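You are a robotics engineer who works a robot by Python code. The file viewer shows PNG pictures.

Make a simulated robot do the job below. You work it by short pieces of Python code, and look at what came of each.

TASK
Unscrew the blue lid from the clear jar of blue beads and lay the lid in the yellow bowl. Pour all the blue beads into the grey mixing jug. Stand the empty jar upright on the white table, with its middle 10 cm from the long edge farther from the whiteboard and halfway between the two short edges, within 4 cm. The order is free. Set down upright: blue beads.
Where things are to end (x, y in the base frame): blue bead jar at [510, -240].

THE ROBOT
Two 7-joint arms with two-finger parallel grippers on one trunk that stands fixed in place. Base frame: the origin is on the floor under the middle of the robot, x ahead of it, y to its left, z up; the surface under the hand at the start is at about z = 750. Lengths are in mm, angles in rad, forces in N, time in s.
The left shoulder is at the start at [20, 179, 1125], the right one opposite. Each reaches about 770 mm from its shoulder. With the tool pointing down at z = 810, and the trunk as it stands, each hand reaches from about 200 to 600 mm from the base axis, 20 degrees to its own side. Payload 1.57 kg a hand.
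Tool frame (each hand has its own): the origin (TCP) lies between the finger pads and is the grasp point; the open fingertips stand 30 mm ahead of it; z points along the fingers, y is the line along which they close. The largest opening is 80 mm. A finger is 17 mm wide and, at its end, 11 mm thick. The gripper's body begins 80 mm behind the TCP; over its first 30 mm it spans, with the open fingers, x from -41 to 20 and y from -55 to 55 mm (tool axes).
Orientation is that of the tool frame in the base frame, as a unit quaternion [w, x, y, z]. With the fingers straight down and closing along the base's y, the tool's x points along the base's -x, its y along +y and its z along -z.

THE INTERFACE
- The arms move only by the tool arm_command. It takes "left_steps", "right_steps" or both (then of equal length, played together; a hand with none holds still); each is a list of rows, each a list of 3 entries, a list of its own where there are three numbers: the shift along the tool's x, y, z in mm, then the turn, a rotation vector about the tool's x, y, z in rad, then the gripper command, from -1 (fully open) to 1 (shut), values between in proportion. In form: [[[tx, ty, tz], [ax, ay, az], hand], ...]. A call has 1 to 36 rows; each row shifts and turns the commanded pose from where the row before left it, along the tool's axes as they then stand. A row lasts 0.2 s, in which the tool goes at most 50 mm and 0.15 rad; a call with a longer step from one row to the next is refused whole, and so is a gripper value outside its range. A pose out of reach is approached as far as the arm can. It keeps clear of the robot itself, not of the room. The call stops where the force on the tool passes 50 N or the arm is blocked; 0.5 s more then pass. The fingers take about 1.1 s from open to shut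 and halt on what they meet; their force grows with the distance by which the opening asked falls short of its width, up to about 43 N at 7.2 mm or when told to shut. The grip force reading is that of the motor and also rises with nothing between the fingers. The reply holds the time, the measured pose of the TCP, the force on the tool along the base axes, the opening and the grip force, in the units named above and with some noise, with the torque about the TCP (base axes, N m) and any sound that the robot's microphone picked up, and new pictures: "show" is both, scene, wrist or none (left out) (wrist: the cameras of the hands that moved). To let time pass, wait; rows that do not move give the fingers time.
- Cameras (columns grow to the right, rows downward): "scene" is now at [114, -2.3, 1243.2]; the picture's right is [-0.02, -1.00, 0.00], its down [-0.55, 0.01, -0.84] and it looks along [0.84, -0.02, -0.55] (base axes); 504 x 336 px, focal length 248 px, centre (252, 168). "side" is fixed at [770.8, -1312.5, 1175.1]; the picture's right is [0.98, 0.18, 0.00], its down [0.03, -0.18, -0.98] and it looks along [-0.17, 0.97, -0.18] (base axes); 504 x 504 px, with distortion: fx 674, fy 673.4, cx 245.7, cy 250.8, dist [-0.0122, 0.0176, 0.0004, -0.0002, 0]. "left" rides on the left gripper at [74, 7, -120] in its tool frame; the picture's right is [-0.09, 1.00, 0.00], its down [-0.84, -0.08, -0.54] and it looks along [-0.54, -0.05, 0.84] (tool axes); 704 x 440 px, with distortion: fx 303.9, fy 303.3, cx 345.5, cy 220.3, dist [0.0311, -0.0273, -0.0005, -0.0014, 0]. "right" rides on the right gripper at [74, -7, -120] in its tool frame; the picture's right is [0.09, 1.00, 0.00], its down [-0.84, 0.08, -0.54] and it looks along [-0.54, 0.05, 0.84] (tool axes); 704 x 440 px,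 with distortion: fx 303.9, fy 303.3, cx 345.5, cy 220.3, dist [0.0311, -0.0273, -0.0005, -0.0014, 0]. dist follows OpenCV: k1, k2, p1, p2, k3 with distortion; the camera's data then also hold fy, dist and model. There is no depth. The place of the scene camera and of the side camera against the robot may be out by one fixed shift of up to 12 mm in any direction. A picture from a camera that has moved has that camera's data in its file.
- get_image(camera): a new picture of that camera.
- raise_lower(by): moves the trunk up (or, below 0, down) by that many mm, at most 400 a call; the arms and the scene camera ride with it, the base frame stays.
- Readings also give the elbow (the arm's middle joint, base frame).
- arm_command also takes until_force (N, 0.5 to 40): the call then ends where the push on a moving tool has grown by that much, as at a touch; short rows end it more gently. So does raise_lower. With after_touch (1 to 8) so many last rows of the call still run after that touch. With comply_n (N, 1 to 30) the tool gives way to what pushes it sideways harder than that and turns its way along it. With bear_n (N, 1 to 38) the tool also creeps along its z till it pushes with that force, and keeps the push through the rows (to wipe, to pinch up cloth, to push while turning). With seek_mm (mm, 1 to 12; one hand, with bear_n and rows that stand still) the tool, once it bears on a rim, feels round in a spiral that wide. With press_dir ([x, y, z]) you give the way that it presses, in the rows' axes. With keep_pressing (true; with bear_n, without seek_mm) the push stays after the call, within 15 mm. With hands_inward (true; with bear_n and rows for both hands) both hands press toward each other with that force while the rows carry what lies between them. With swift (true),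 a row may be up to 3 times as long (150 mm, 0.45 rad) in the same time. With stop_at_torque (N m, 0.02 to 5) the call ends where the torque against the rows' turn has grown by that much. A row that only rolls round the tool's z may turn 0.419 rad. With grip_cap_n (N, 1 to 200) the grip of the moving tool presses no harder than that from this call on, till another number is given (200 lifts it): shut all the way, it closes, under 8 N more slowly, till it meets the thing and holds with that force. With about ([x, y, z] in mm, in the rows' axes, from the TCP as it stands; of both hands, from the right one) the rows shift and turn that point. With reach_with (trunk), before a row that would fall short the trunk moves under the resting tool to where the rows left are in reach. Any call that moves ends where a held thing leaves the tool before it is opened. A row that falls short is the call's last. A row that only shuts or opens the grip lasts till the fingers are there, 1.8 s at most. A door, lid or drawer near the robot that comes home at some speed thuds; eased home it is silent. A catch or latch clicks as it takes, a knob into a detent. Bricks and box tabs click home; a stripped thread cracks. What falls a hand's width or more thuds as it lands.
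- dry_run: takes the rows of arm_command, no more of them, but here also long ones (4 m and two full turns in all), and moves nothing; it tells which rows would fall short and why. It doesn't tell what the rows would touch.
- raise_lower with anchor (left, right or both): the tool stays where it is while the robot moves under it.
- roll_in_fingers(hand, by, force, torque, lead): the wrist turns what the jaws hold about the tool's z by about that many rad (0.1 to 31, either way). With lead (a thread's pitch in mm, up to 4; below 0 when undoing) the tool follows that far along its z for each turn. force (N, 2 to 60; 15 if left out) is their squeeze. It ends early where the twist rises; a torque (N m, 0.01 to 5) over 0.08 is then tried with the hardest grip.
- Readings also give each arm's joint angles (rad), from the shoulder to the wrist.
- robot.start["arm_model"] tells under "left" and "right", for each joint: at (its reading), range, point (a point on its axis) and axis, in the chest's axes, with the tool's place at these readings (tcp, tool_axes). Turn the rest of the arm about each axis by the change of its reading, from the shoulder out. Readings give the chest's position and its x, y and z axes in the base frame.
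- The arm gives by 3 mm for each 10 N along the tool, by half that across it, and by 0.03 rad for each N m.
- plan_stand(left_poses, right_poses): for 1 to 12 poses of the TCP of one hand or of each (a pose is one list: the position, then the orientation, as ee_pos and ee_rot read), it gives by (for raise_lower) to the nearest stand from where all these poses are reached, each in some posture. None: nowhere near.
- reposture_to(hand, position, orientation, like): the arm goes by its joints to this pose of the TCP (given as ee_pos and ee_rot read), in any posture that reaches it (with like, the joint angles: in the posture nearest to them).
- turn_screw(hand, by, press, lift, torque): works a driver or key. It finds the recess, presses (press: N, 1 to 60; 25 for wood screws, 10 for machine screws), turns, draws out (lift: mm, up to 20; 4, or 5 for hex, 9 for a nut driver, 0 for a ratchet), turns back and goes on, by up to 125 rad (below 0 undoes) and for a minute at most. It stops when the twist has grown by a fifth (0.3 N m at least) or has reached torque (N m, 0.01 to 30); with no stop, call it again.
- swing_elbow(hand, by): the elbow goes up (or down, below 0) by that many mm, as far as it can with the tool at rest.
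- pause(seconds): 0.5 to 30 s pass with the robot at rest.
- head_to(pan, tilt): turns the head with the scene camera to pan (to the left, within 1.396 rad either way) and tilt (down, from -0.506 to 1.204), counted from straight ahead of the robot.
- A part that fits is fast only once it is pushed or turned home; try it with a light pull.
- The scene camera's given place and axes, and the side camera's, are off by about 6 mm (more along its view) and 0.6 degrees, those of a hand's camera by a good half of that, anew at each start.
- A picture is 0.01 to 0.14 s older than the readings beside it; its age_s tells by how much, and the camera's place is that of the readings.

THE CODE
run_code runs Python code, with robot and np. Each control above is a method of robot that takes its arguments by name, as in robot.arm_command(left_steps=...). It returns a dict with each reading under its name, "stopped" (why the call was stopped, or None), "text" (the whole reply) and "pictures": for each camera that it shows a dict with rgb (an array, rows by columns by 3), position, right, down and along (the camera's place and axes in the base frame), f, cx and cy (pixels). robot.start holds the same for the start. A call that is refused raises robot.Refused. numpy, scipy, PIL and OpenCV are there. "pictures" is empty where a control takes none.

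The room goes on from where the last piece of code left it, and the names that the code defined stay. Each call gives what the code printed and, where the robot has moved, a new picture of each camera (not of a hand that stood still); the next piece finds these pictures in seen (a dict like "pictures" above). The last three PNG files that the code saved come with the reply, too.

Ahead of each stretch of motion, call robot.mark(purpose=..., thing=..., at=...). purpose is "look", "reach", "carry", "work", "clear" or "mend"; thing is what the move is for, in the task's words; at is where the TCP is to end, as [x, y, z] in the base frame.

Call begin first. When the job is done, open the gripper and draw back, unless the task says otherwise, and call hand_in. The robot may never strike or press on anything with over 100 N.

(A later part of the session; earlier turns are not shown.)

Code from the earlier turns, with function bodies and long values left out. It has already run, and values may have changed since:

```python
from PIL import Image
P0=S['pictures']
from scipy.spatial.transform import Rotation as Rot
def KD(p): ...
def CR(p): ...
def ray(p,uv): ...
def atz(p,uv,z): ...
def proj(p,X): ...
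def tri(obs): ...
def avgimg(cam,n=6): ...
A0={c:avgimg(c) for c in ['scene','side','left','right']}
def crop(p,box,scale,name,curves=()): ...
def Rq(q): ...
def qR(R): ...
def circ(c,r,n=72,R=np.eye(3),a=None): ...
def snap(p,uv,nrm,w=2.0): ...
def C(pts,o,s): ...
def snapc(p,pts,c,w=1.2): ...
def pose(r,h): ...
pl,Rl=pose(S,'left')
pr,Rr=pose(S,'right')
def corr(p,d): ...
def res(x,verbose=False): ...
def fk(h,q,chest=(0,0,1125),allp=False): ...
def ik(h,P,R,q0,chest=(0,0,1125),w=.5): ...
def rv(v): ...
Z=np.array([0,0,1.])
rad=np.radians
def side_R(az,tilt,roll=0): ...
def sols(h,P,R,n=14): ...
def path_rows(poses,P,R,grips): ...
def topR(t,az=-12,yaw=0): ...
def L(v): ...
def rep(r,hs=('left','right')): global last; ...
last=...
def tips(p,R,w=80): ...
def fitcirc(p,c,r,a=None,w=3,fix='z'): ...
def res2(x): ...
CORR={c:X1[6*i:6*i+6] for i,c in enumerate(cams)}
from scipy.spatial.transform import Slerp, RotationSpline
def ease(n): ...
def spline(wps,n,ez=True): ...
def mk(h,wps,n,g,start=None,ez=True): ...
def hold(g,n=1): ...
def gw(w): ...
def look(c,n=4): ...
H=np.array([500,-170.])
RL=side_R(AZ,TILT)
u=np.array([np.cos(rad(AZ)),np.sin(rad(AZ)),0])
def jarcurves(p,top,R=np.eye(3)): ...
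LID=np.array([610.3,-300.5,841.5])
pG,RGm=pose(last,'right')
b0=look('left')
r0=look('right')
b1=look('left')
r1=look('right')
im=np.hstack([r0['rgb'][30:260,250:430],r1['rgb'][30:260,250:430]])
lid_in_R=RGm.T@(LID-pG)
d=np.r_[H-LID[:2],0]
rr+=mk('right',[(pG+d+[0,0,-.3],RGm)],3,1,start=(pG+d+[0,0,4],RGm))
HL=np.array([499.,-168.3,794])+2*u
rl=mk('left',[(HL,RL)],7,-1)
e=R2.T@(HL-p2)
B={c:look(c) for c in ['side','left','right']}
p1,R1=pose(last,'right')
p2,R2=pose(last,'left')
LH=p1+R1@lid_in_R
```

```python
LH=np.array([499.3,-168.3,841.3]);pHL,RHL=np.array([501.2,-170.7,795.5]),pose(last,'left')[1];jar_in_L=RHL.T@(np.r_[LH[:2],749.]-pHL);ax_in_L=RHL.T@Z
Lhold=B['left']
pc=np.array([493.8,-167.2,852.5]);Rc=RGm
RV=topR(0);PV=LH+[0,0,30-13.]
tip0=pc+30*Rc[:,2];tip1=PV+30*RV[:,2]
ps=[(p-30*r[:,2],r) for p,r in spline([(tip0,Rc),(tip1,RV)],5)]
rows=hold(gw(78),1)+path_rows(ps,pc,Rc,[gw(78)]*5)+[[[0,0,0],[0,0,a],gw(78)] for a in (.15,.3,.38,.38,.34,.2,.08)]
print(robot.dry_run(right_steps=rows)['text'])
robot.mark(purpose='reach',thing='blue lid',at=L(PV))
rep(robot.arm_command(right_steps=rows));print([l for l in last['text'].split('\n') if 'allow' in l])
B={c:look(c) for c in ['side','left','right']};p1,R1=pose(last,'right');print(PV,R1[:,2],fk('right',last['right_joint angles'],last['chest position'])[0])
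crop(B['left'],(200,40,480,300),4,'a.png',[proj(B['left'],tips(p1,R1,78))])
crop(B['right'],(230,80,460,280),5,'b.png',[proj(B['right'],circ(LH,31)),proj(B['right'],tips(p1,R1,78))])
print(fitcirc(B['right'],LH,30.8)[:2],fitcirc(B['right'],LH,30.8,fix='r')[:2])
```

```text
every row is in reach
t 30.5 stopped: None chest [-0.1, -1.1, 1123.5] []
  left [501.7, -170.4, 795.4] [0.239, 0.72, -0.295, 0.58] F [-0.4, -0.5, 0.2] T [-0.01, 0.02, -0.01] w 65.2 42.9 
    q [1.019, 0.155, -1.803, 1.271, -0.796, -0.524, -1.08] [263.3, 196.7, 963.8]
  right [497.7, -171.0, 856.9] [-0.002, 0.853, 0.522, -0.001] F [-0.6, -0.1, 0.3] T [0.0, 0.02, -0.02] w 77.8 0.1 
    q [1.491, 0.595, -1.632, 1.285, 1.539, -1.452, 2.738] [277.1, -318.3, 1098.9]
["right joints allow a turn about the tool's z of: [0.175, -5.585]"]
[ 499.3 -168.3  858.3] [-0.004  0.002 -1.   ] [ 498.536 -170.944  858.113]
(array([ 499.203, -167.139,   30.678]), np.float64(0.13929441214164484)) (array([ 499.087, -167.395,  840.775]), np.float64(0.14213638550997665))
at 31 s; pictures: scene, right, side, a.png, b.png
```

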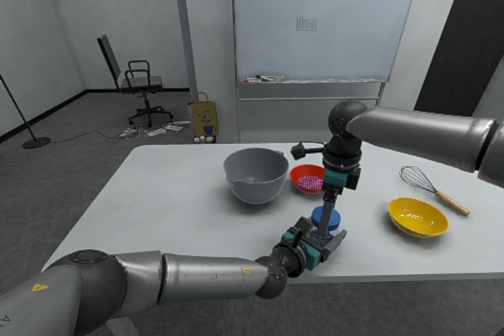

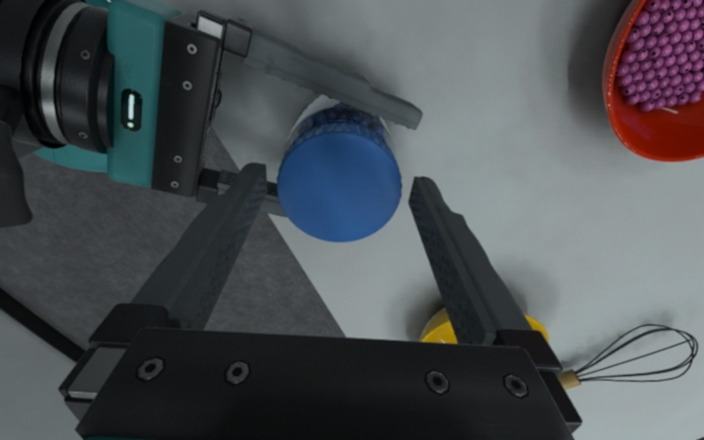

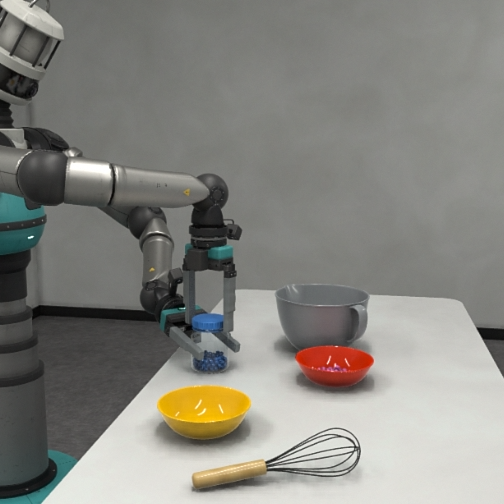

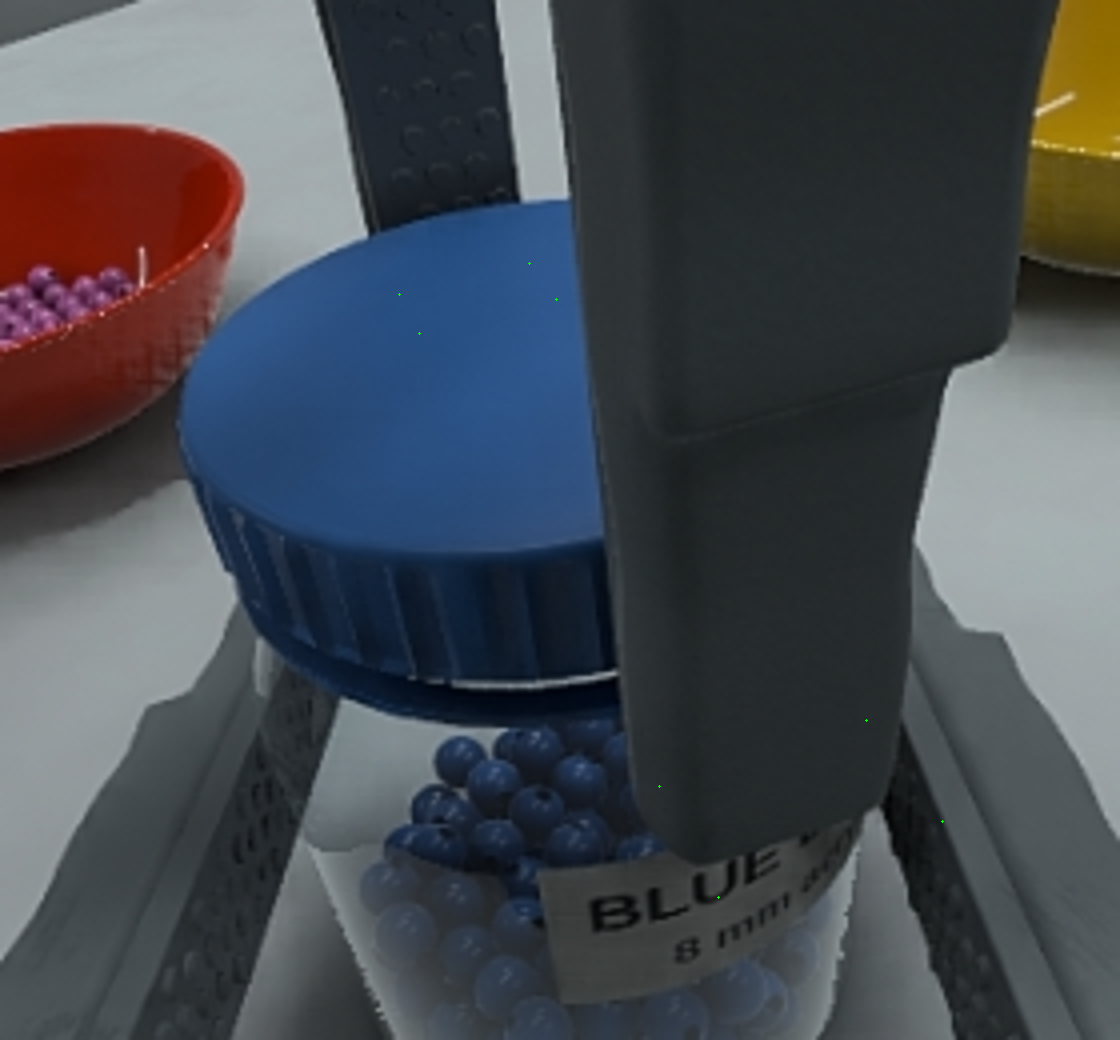

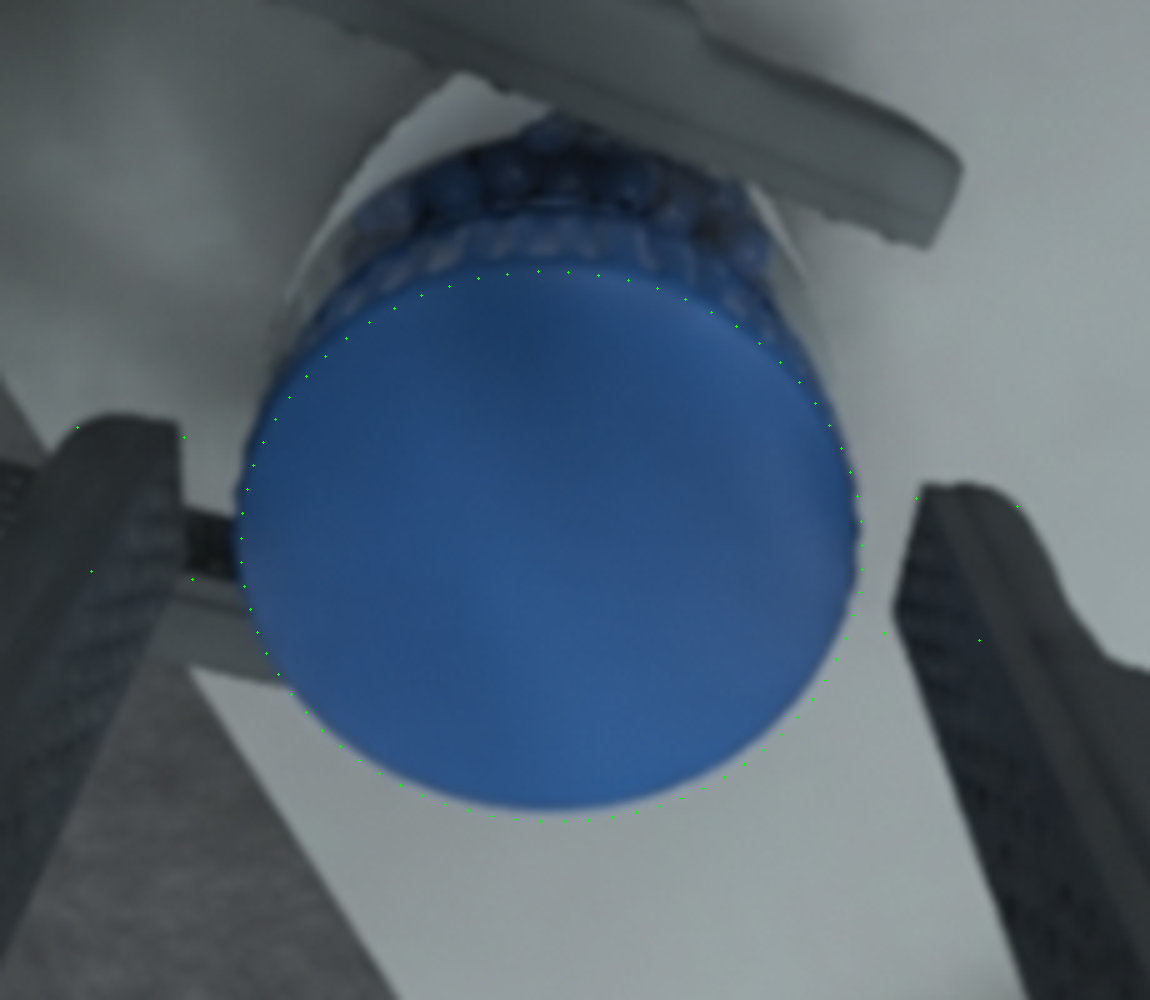

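```python
MOUNT={}
for h,(p_,R_),pos in (('left',(pl,Rl),[74,7,-120]),('right',(pr,Rr),[74,-7,-120])):
    print(h,R_.T@(P0[h]['position']-p_),(R_.T@CR(P0[h])).T.ravel())
    MOUNT[h]=(R_.T@(A0[h]['position']-p_),R_.T@CR(A0[h]));print(MOUNT[h][0])
def toolcam(h,n=4):
    a=avgimg(h,n);q=dict(a);q['position']=np.array([74,7 if h=='left' else -7,-120.5]);q['right'],q['down'],q['along']=MOUNT[h][1].T
    R=CR(a)@MOUNT[h][1].T;P=a['position']-R@q['position']
    return corr(q,CORR[h]),P,R
tc,Pc,Rc_=toolcam('right');print(Pc,Rc_[:,2])
print(proj(tc,tips(np.zeros(3),np.eye(3),78))[[0,1,4,5]],C([(179,422),(186,560),(921,485),(893,612)],(230,80),5))
for z in (15.5,17,18.5): print(z,fitcirc(tc,np.array([2,0,z]),30.8)[:2])
print(toolcam('left')[1])
```

```text
left [  74.2    6.7 -121.5] [-0.091  0.996  0.002 -0.838 -0.075 -0.541 -0.539 -0.051  0.841]
[  74.2    6.7 -121.5]
right [  72.659   -6.6   -120.646] [ 0.091  0.996 -0.001 -0.838  0.076 -0.54  -0.538  0.05   0.842]
[  72.659   -6.6   -120.646]
[ 498.685 -170.521  858.248] [-0.004 -0.    -1.   ]
[[267.129 166.561]
 [268.702 195.286]
 [414.907 179.008]
 [408.348 206.307]] [[265.3 163.9]
 [266.7 191.5]
 [413.7 176.5]
 [408.1 201.9]]
15.5 (array([ 3.727, -0.673, 30.432]), np.float64(0.15570748385574085))
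17 (array([ 3.3  , -0.872, 30.654]), np.float64(0.12175345160062889))
18.5 (array([ 2.542, -0.831, 31.038]), np.float64(0.13360578522531164))
[ 502.75  -168.76   794.939]
at 31 s; pictures: none, as the robot has not moved
```

```python
robot.mark(purpose='work',thing='blue lid',at=L(PV))
rep(robot.arm_command(right_steps=[[[2.3,-.3,-.7],[0,0,0],gw(68)]]+hold(1,3)))
if last['stopped'] is None and 57<last['right_gripper_width']<64:
    lead=3.0
    rep(robot.arm_command(right_steps=[[[0,0,-lead*a/6.283],[0,0,-a],1] for a in (.04,.07,.1,.13,.148,.148,.148,.148,.148)],stop_at_torque=2.5))
B={c:look(c) for c in ['left']}
crop(B['left'],(200,40,480,300),4,'a.png')
```

```text
t 31.6 stopped: None chest [-0.1, -1.1, 1123.5] []
  left [501.5, -170.7, 795.4] [0.239, 0.72, -0.295, 0.58] F [0.1, 0.7, 0.6] T [0.0, 0.04, 0.01] w 65.2 42.4 
    q [1.018, 0.154, -1.803, 1.271, -0.798, -0.524, -1.08] [266.5, 198.0, 963.6]
  right [498.8, -168.2, 857.8] [-0.002, 0.853, 0.522, -0.001] F [0.1, -0.2, -0.3] T [-0.05, 0.04, 0.0] w 60.5 43.0 
    q [1.491, 0.588, -1.63, 1.281, 1.539, -1.454, 2.738] [276.6, -316.0, 1097.3]
t 34.2 stopped: None chest [-0.5, 0.4, 1125.1] []
  left [502.4, -170.2, 794.6] [0.237, 0.722, -0.295, 0.579] F [-0.7, -1.9, 2.9] T [0.05, 0.03, 0.02] w 65.2 43.4 
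    q [1.012, 0.15, -1.801, 1.26, -0.81, -0.522, -1.073] [263.9, 197.5, 966.2]
  right [499.1, -167.6, 857.4] [0.0, 0.463, 0.886, -0.001] F [0.9, 0.6, 0.2] T [0.04, -0.01, -0.01] w 60.5 42.7 
    q [1.478, 0.588, -1.618, 1.281, 1.524, -1.457, 1.66] [276.6, -316.0, 1097.3]
at 34 s; pictures: scene, right, side, a.png
```

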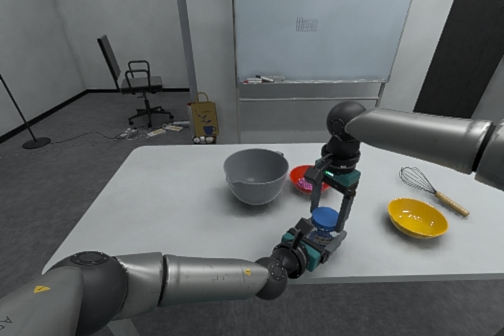

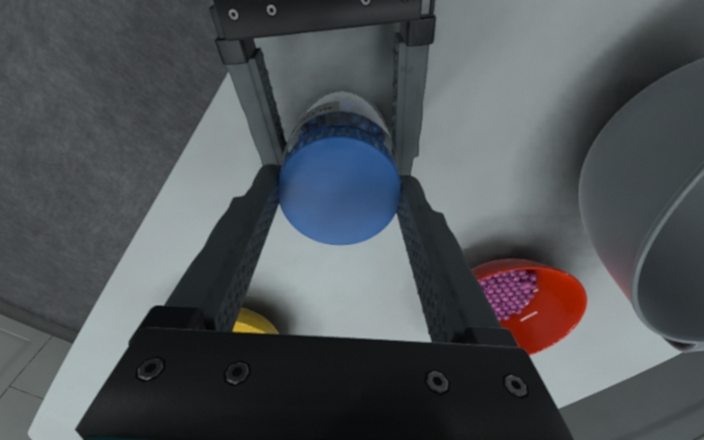

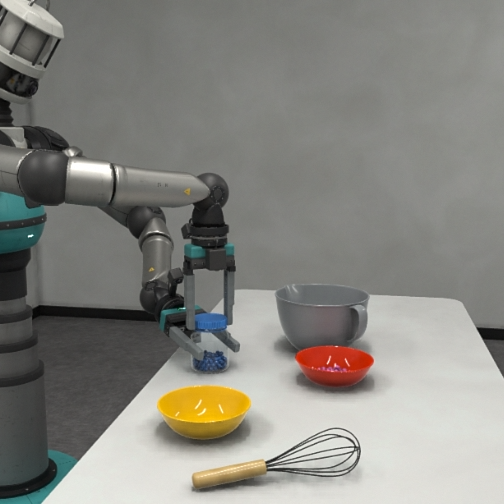

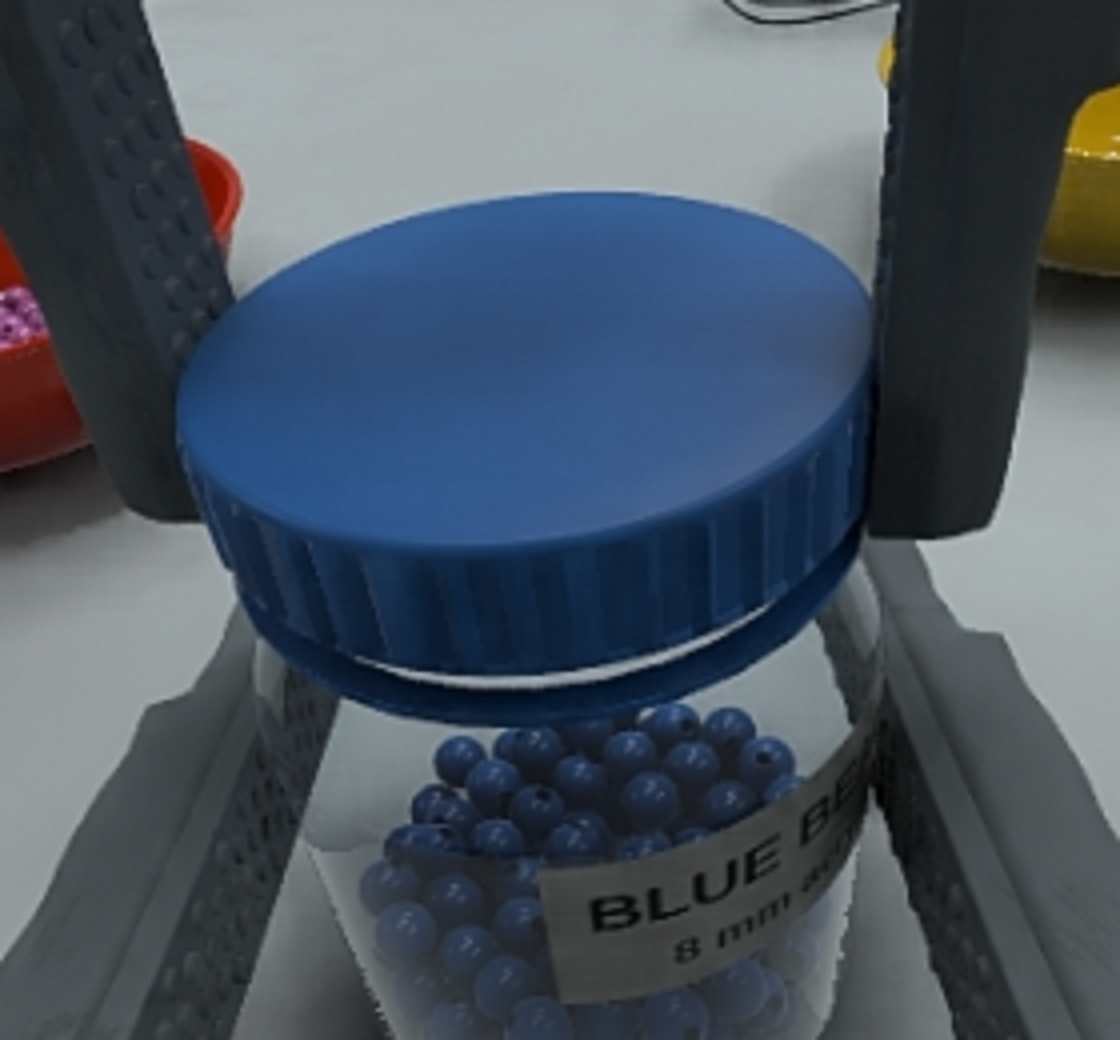

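```python
lead=4.6
angs=[.15,.27]+[.31]*12+[.2,.08];print(sum(angs))
try: r=robot.arm_command(right_steps=[[[0,0,-lead*a/6.283],[0,0,-a],1] for a in angs]+hold(1,2),stop_at_torque=1.5)
except robot.Refused as e:
    print(e);r=robot.arm_command(right_steps=[[[0,0,-lead*a/6.283],[0,0,-a],1] for a in [.1473]*30]+hold(1,2),stop_at_torque=1.5)
rep(r);print([l for l in last['text'].split('\n') if 'allow' in l or 'mean' in l])
B={c:look(c) for c in ['left','side']}
crop(B['left'],(200,40,480,300),4,'a.png');crop(B['side'],(160,280,260,390),8,'b.png')
```

```text
4.42
t 38.7 stopped: None chest [0.2, 0.5, 1124.1] []
  left [502.4, -169.9, 795.1] [0.237, 0.722, -0.295, 0.579] F [0.2, -0.7, 1.2] T [-0.01, -0.01, 0.02] w 64.9 41.8 
    q [1.014, 0.152, -1.803, 1.265, -0.799, -0.524, -1.08] [263.7, 196.6, 966.8]
  right [499.3, -167.3, 860.8] [-0.001, 0.988, 0.156, -0.001] F [-0.7, 0.5, 0.1] T [0.04, -0.04, 0.01] w 60.5 43.0 
    q [1.508, 0.59, -1.653, 1.286, 1.553, -1.443, -2.756] [276.2, -319.7, 1104.5]
['left_mean force: [0.22, 0.35, 0.98]', 'right_mean force: [0.2, 0.07, 0.08]', "right joints allow a turn about the tool's z of: [5.76, -0.175]"]
at 40 s; pictures: scene, right, side, a.png, b.png
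```

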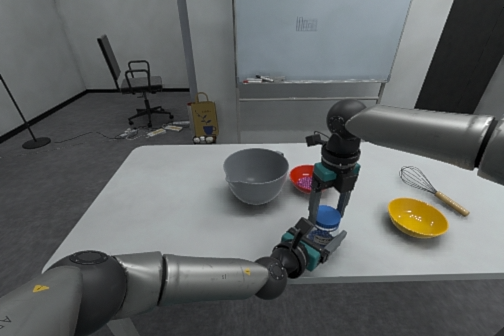

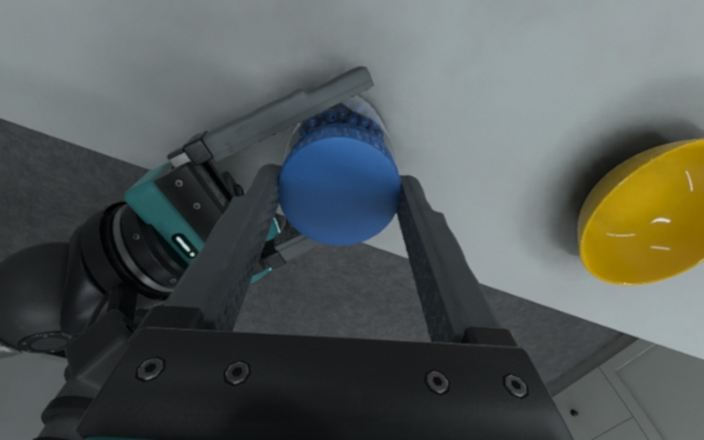

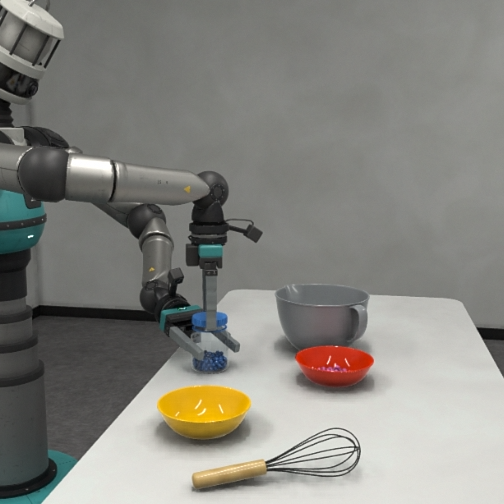

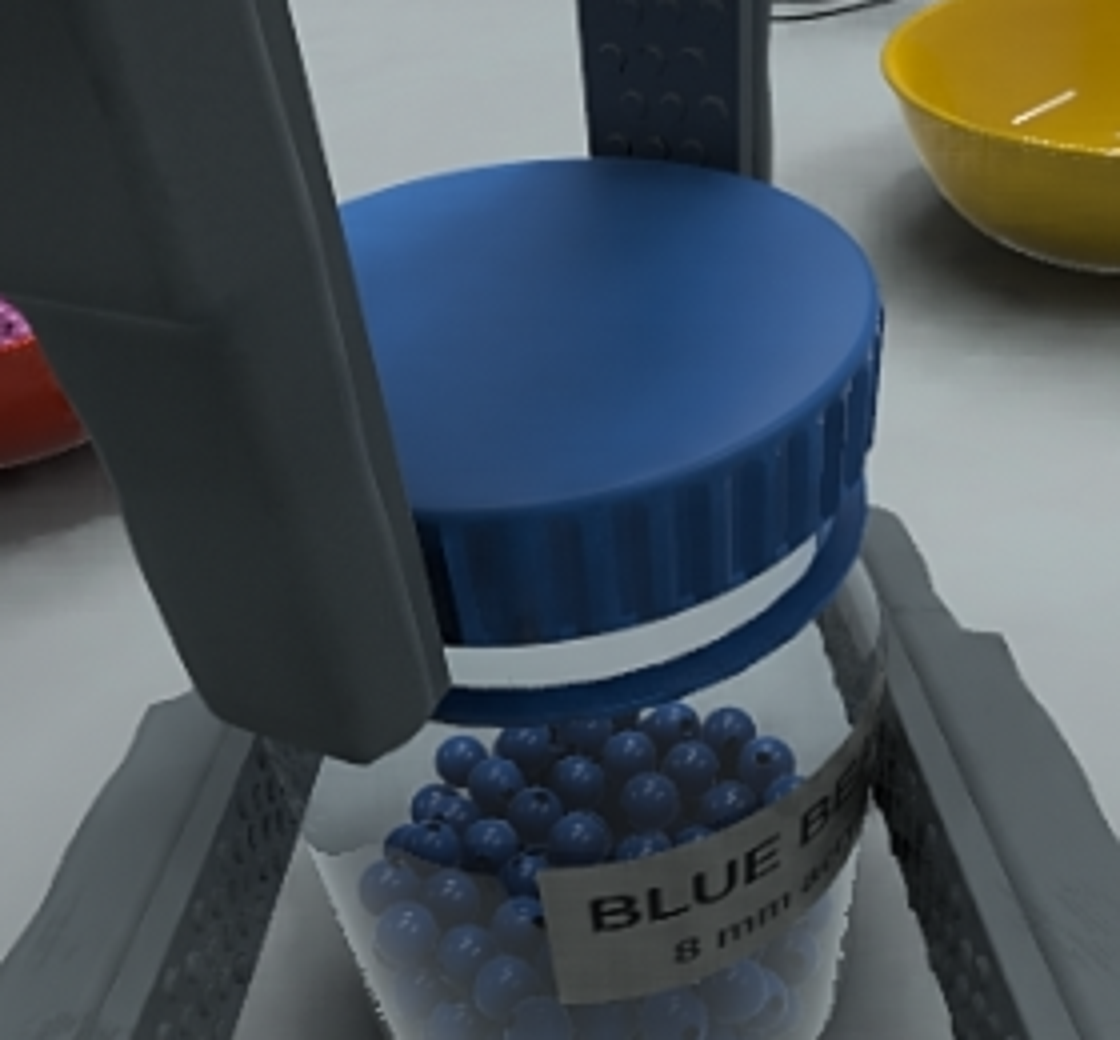

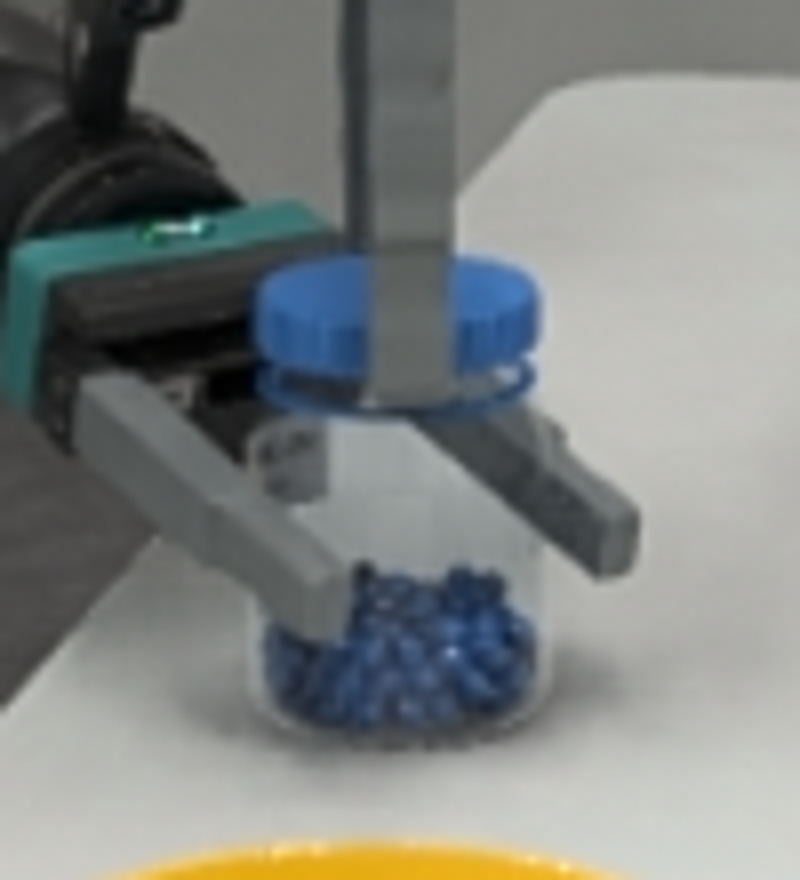

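```python
p1,R1=pose(last,'right')
robot.mark(purpose='work',thing='blue lid',at=L(p1+[0,0,12]))
rep(robot.arm_command(right_steps=[[[0,0,-a],[0,0,0],1] for a in (1,1.2,1.4,1.6,1.8,2.4,2.6)],until_force=5))
B={c:look(c) for c in ['left','side']}
crop(B['left'],(200,20,480,280),4,'a.png');crop(B['side'],(160,280,260,390),8,'b.png')
```

```text
t 41.6 stopped: None chest [0.2, 0.5, 1124.1] []
  left [502.2, -170.1, 795.1] [0.237, 0.722, -0.295, 0.579] F [0.5, 0.1, 0.2] T [-0.04, 0.02, -0.01] w 64.9 42.1 
    q [1.014, 0.152, -1.803, 1.265, -0.801, -0.524, -1.079] [261.0, 197.1, 963.1]
  right [498.7, -168.5, 873.3] [-0.001, 0.988, 0.156, -0.001] F [0.6, -0.6, -0.1] T [0.0, 0.01, -0.01] w 60.5 42.8 
    q [1.527, 0.595, -1.641, 1.297, 1.562, -1.47, -2.754] [276.4, -317.8, 1110.9]
at 43 s; pictures: scene, right, side, a.png, b.png
```

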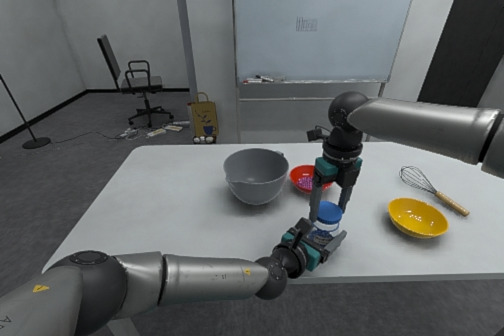

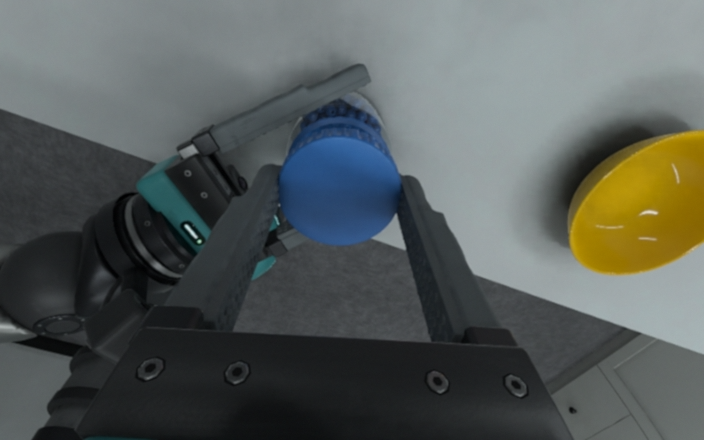

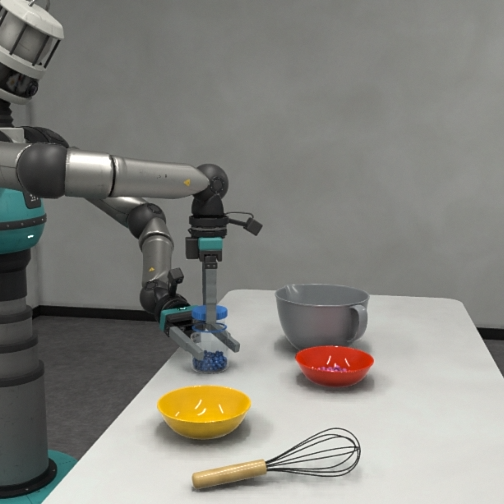

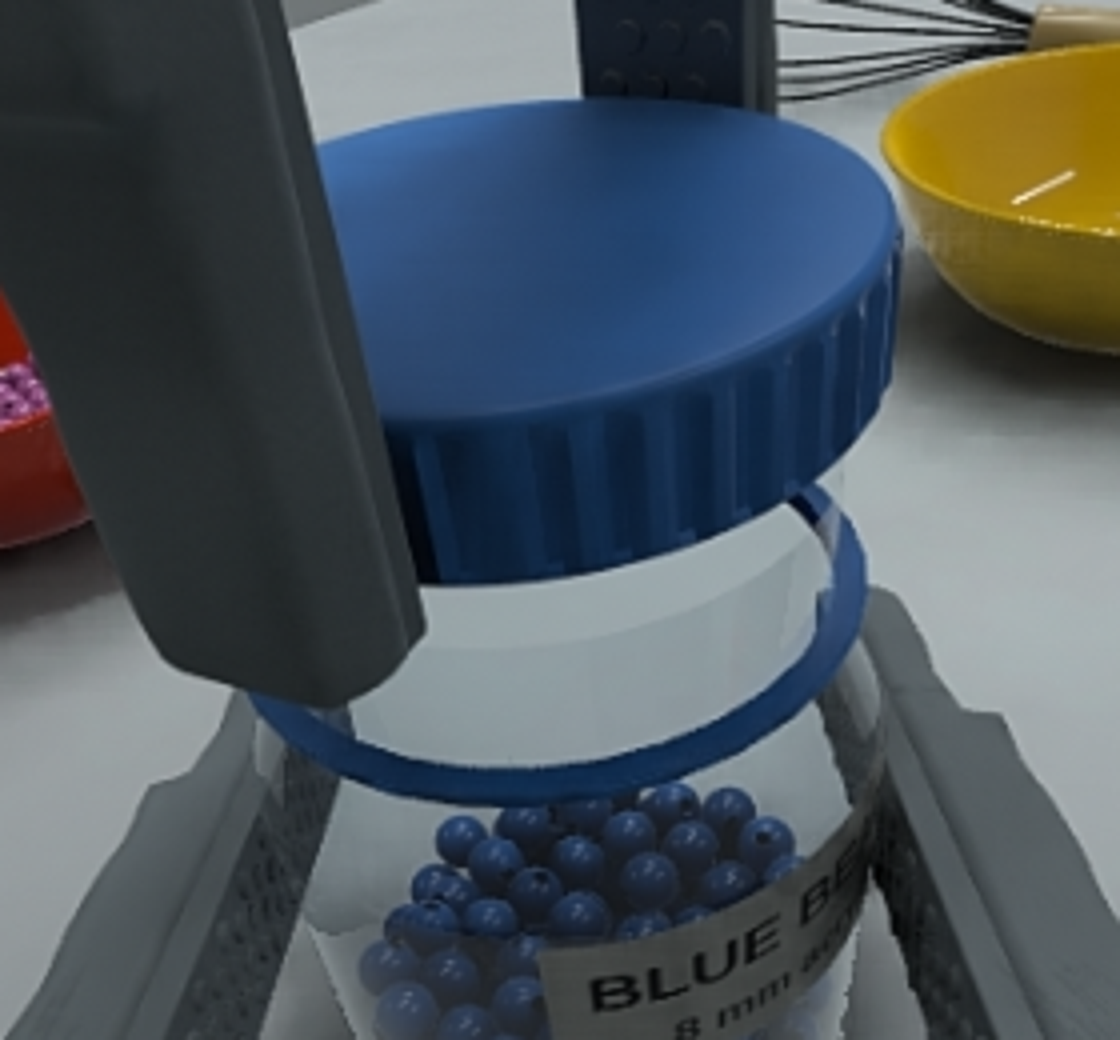

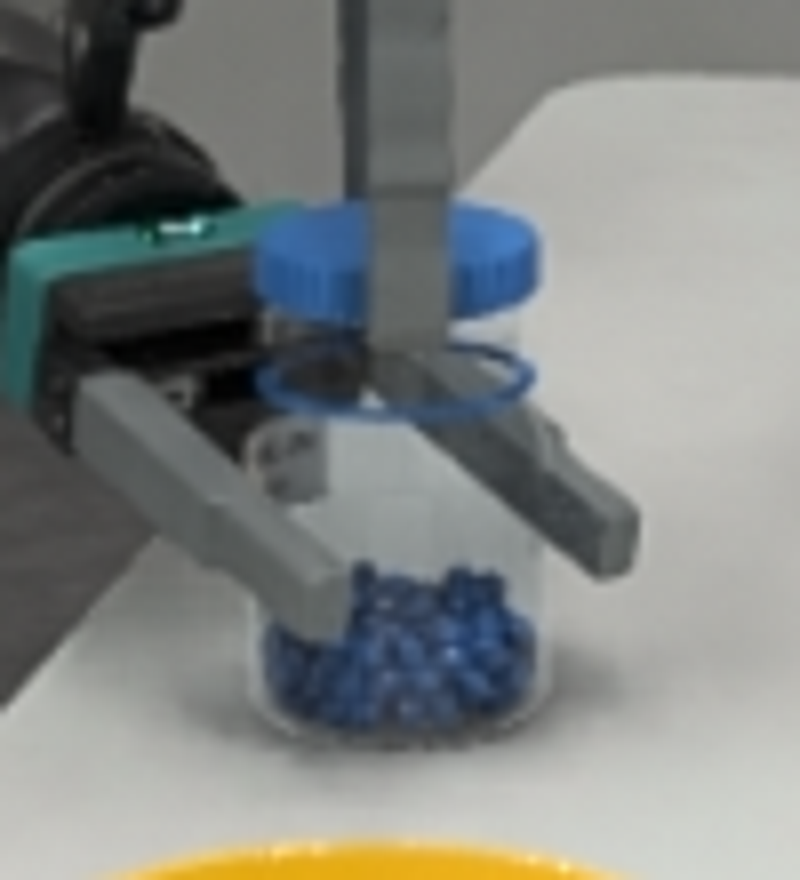

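```python
YB=np.array([551.,-420.]);p1,R1=pose(last,'right')
RB=topR(13,-24,180);ub=np.array([np.cos(rad(-24)),np.sin(rad(-24)),0])
PB=np.r_[YB,760]-30*RB[:,2]
mid=Slerp([0,1],Rot.from_matrix([R1,RB]))
rows=mk('right',[(p1+[0,-3,16],R1),(np.r_[p1[:2]*.7+PB[:2]*.3,895],mid(.35).as_matrix()),(np.r_[p1[:2]*.08+PB[:2]*.92,850],RB),(PB+[0,0,18],RB)],16,1)
print(PB,robot.dry_run(right_steps=rows+mk('right',[(PB,RB)],4,1,start=(PB+[0,0,18],RB)))['text'])
robot.mark(purpose='carry',thing='blue lid',at=L(PB))
rep(robot.arm_command(right_steps=rows))
B={c:look(c) for c in ['left','side','right']}
prof=((788.3,66.2),(775,58),(762,47),(754,38),(749.5,30))
crop(B['left'],(410,0,590,120),7,'a.png',[proj(B['left'],circ(np.r_[YB,z],r)) for z,r in prof]);crop(B['side'],(145,350,265,450),9,'b.png',[proj(B['side'],circ(np.r_[YB,z],r)) for z,r in prof])
crop(B['right'],(190,40,500,330),3,'c.png',[proj(B['right'],circ(np.r_[YB,z],r)) for z,r in prof[:1]])
```

```text
[ 544.835 -417.255  789.231] every row is in reach
t 49.5 stopped: None chest [0.3, 0.3, 1124.2] []
  left [502.3, -170.1, 795.1] [0.237, 0.722, -0.295, 0.579] F [-0.3, -0.4, 0.0] T [0.0, 0.02, 0.01] w 64.9 41.8 
    q [1.012, 0.152, -1.801, 1.264, -0.805, -0.522, -1.077] [261.1, 199.2, 963.7]
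  right [543.9, -416.5, 807.8] [0.025, 0.972, -0.203, 0.112] F [0.2, -0.2, -0.1] T [0.0, -0.02, -0.01] w 60.5 42.8 
    q [1.339, 0.787, -1.564, 0.773, 1.47, -1.136, -2.709] [240.7, -365.6, 1072.0]
at 51 s; pictures: scene, right, side, a.png, b.png, c.png
```

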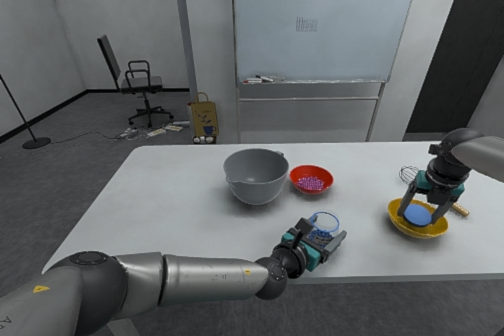

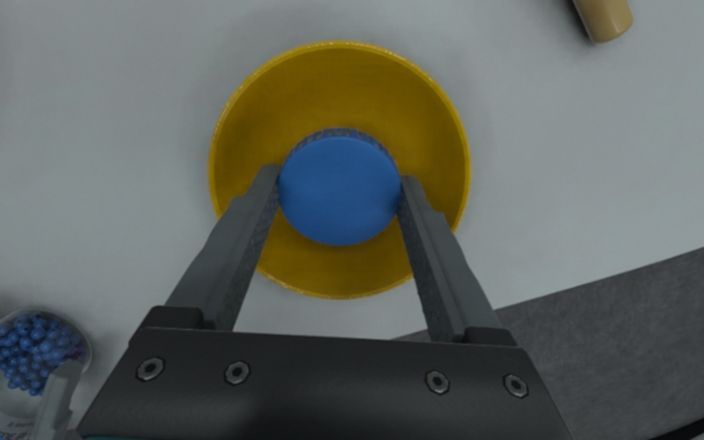

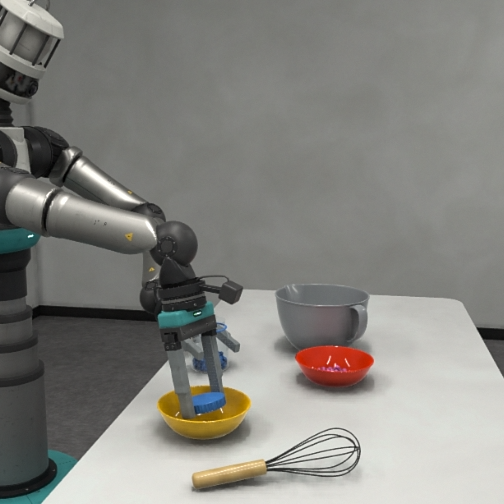

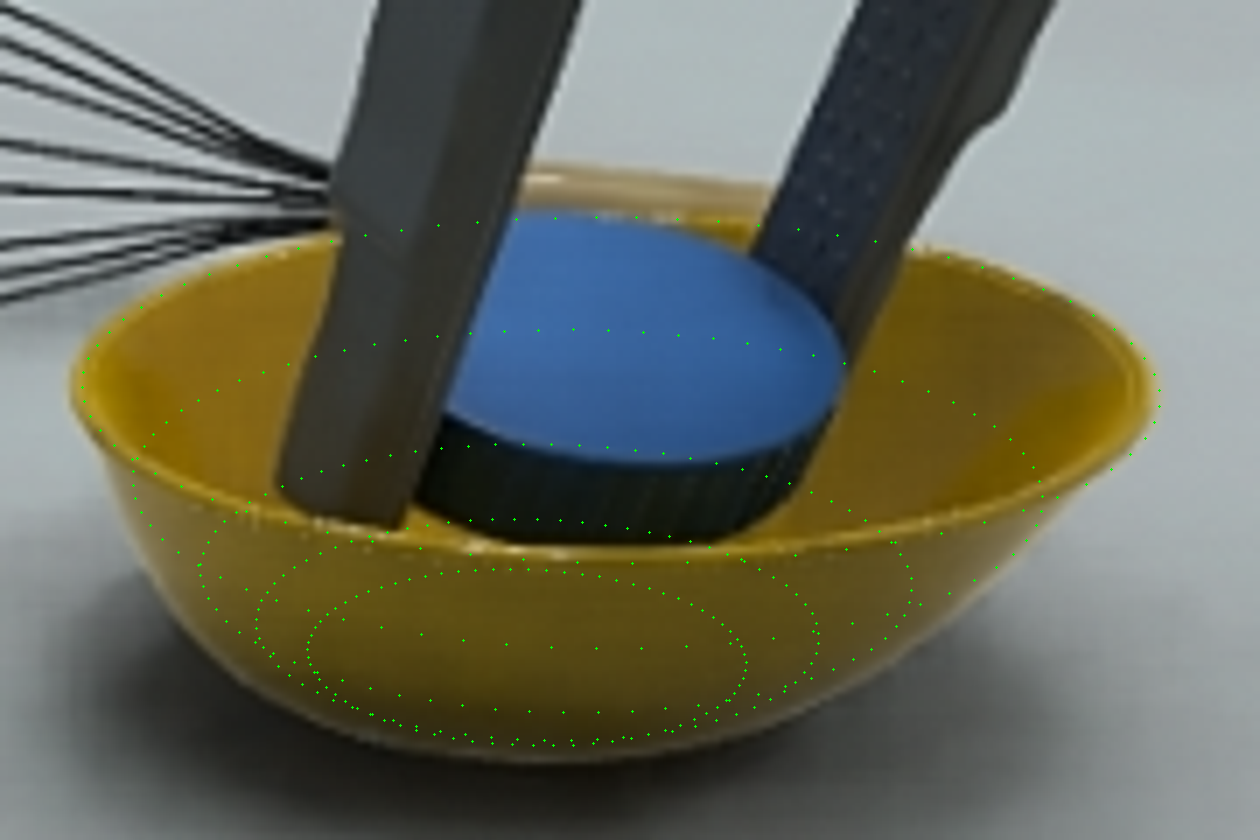

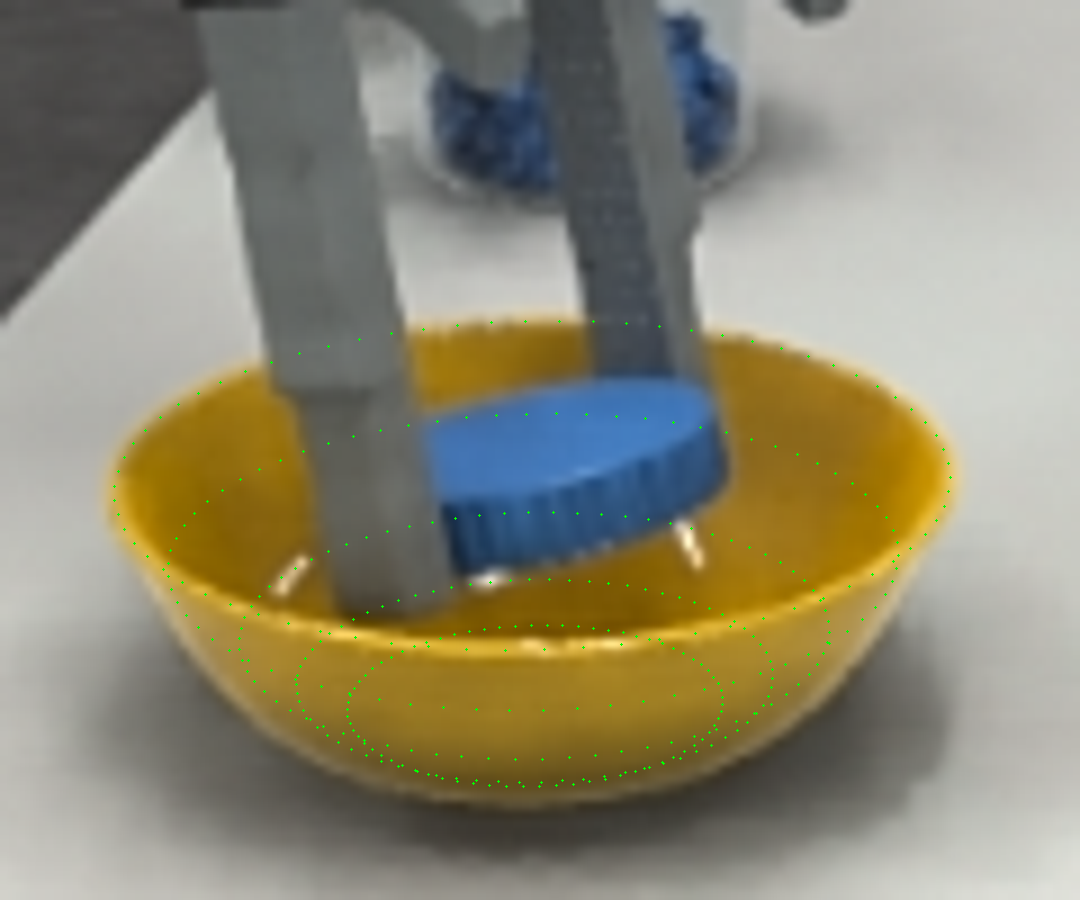

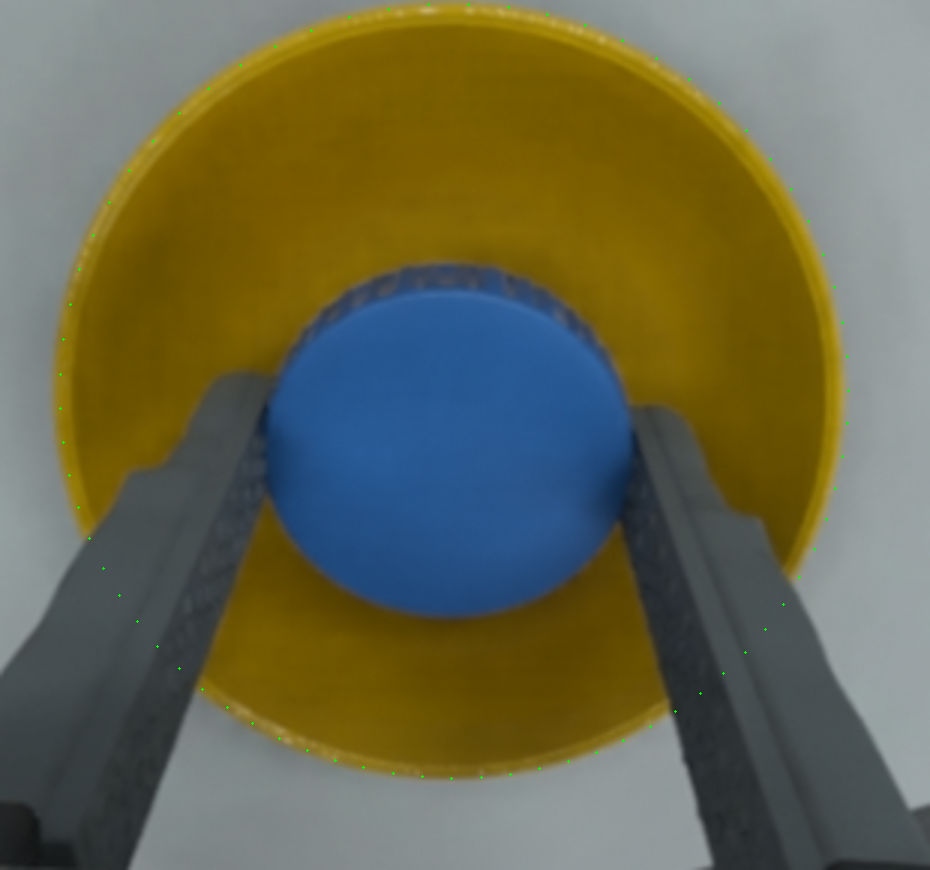

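```python
p1,R1=pose(last,'right')
robot.mark(purpose='carry',thing='blue lid',at=L(p1+[1,0,-16]))
rep(robot.arm_command(right_steps=mk('right',[(p1+[1,0,-16],R1)],7,1),until_force=2.5),['right'])
p1,R1=pose(last,'right')
robot.mark(purpose='clear',thing='blue lid',at=L(p1+[0,0,3]))
up=3 if last['stopped'] else 0.5
rep(robot.arm_command(right_steps=mk('right',[(p1+[0,0,up],R1)],2,gw(67))+hold(gw(67),2)),['right'])
```

```text
t 53.0 stopped: None chest [0.3, 0.4, 1124.2] []
  right [547.4, -416.2, 792.3] [0.024, 0.972, -0.203, 0.111] F [0.5, 0.1, 0.6] T [0.0, -0.02, -0.03] w 60.5 42.9 
    q [1.306, 0.74, -1.552, 0.691, 1.48, -1.105, -2.747] [246.3, -354.2, 1064.8]
t 54.5 stopped: None chest [0.2, 0.3, 1124.2] []
  right [547.1, -418.1, 791.7] [0.025, 0.972, -0.203, 0.112] F [0.6, -1.2, 1.2] T [-0.04, -0.02, 0.0] w 67.1 0.0 
    q [1.306, 0.74, -1.552, 0.688, 1.48, -1.107, -2.751] [246.3, -354.2, 1064.8]
at 55 s; pictures: scene, right, side
```

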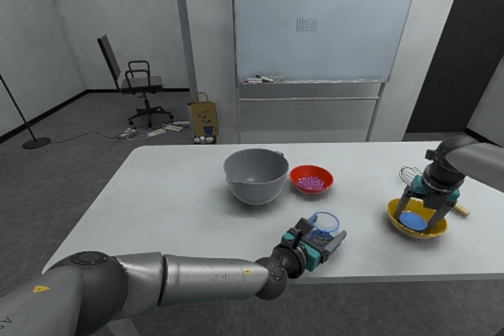

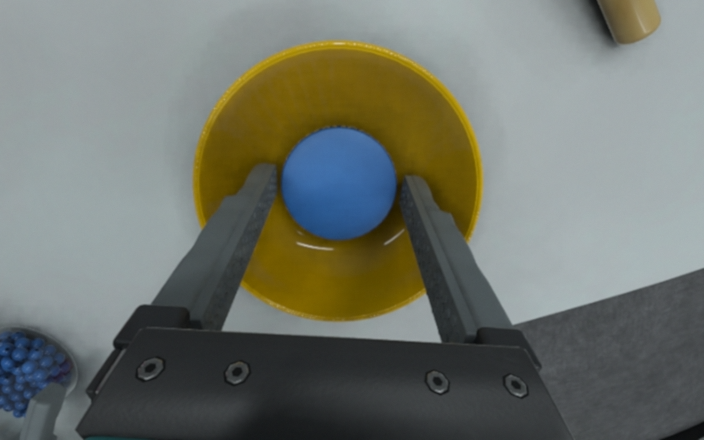

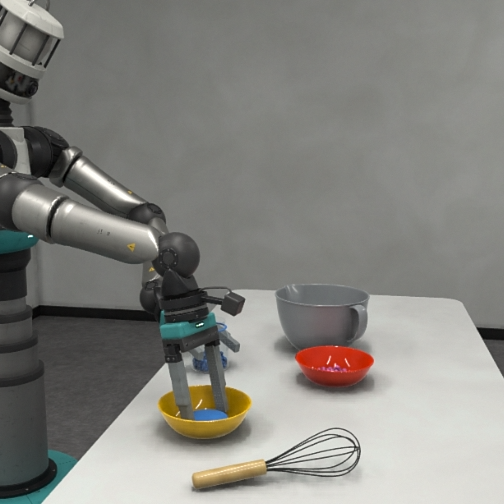

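```python
p1,R1=pose(last,'right');p2,R2=pose(last,'left')
pHL,RHL=np.array([502.0,-170.2,795.1]),R2;jar_in_L=RHL.T@(np.array([499.3,-168.3,749.])-pHL);ax_in_L=RHL.T@Z
b0=look('left')
PE=np.array([500,-410,1000.])
rr=mk('right',[(p1+[-6,3,45],R1),(PE,topR(24,-27,180))],11,np.r_[[gw(67)]*3,np.linspace(gw(72),-1,2),[-1]*6])
rl=hold(1,5)+mk('left',[(p2+[0,0,12],R2)],6,1)
print(robot.dry_run(right_steps=rr,left_steps=rl)['text'])
robot.mark(purpose='clear',thing='blue lid',at=L(PE))
rep(robot.arm_command(right_steps=rr,left_steps=rl))
b1=look('left')
im=np.hstack([b0['rgb'][60:340,240:440],b1['rgb'][60:340,240:440]]);Image.fromarray(im).resize((1400,980),Image.BICUBIC).save('a.png')
```

```text
every row is in reach
t 60.5 stopped: None chest [0.2, 0.3, 1124.4] []
  left [502.3, -170.0, 806.0] [0.238, 0.721, -0.296, 0.579] F [-0.1, 0.7, -0.4] T [-0.01, -0.01, -0.04] w 64.9 42.1 
    q [1.056, 0.162, -1.833, 1.309, -0.742, -0.548, -1.098] [269.9, 201.1, 972.5]
  right [501.9, -407.0, 999.9] [0.05, 0.951, -0.229, 0.201] F [-0.2, -0.6, -0.1] T [-0.01, -0.01, 0.03] w 80.1 0.0 
    q [1.737, 1.138, -1.571, 1.475, 1.325, -1.44, -2.332] [165.5, -432.5, 1148.6]
at 61 s; pictures: scene, right, left, side, a.png
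```

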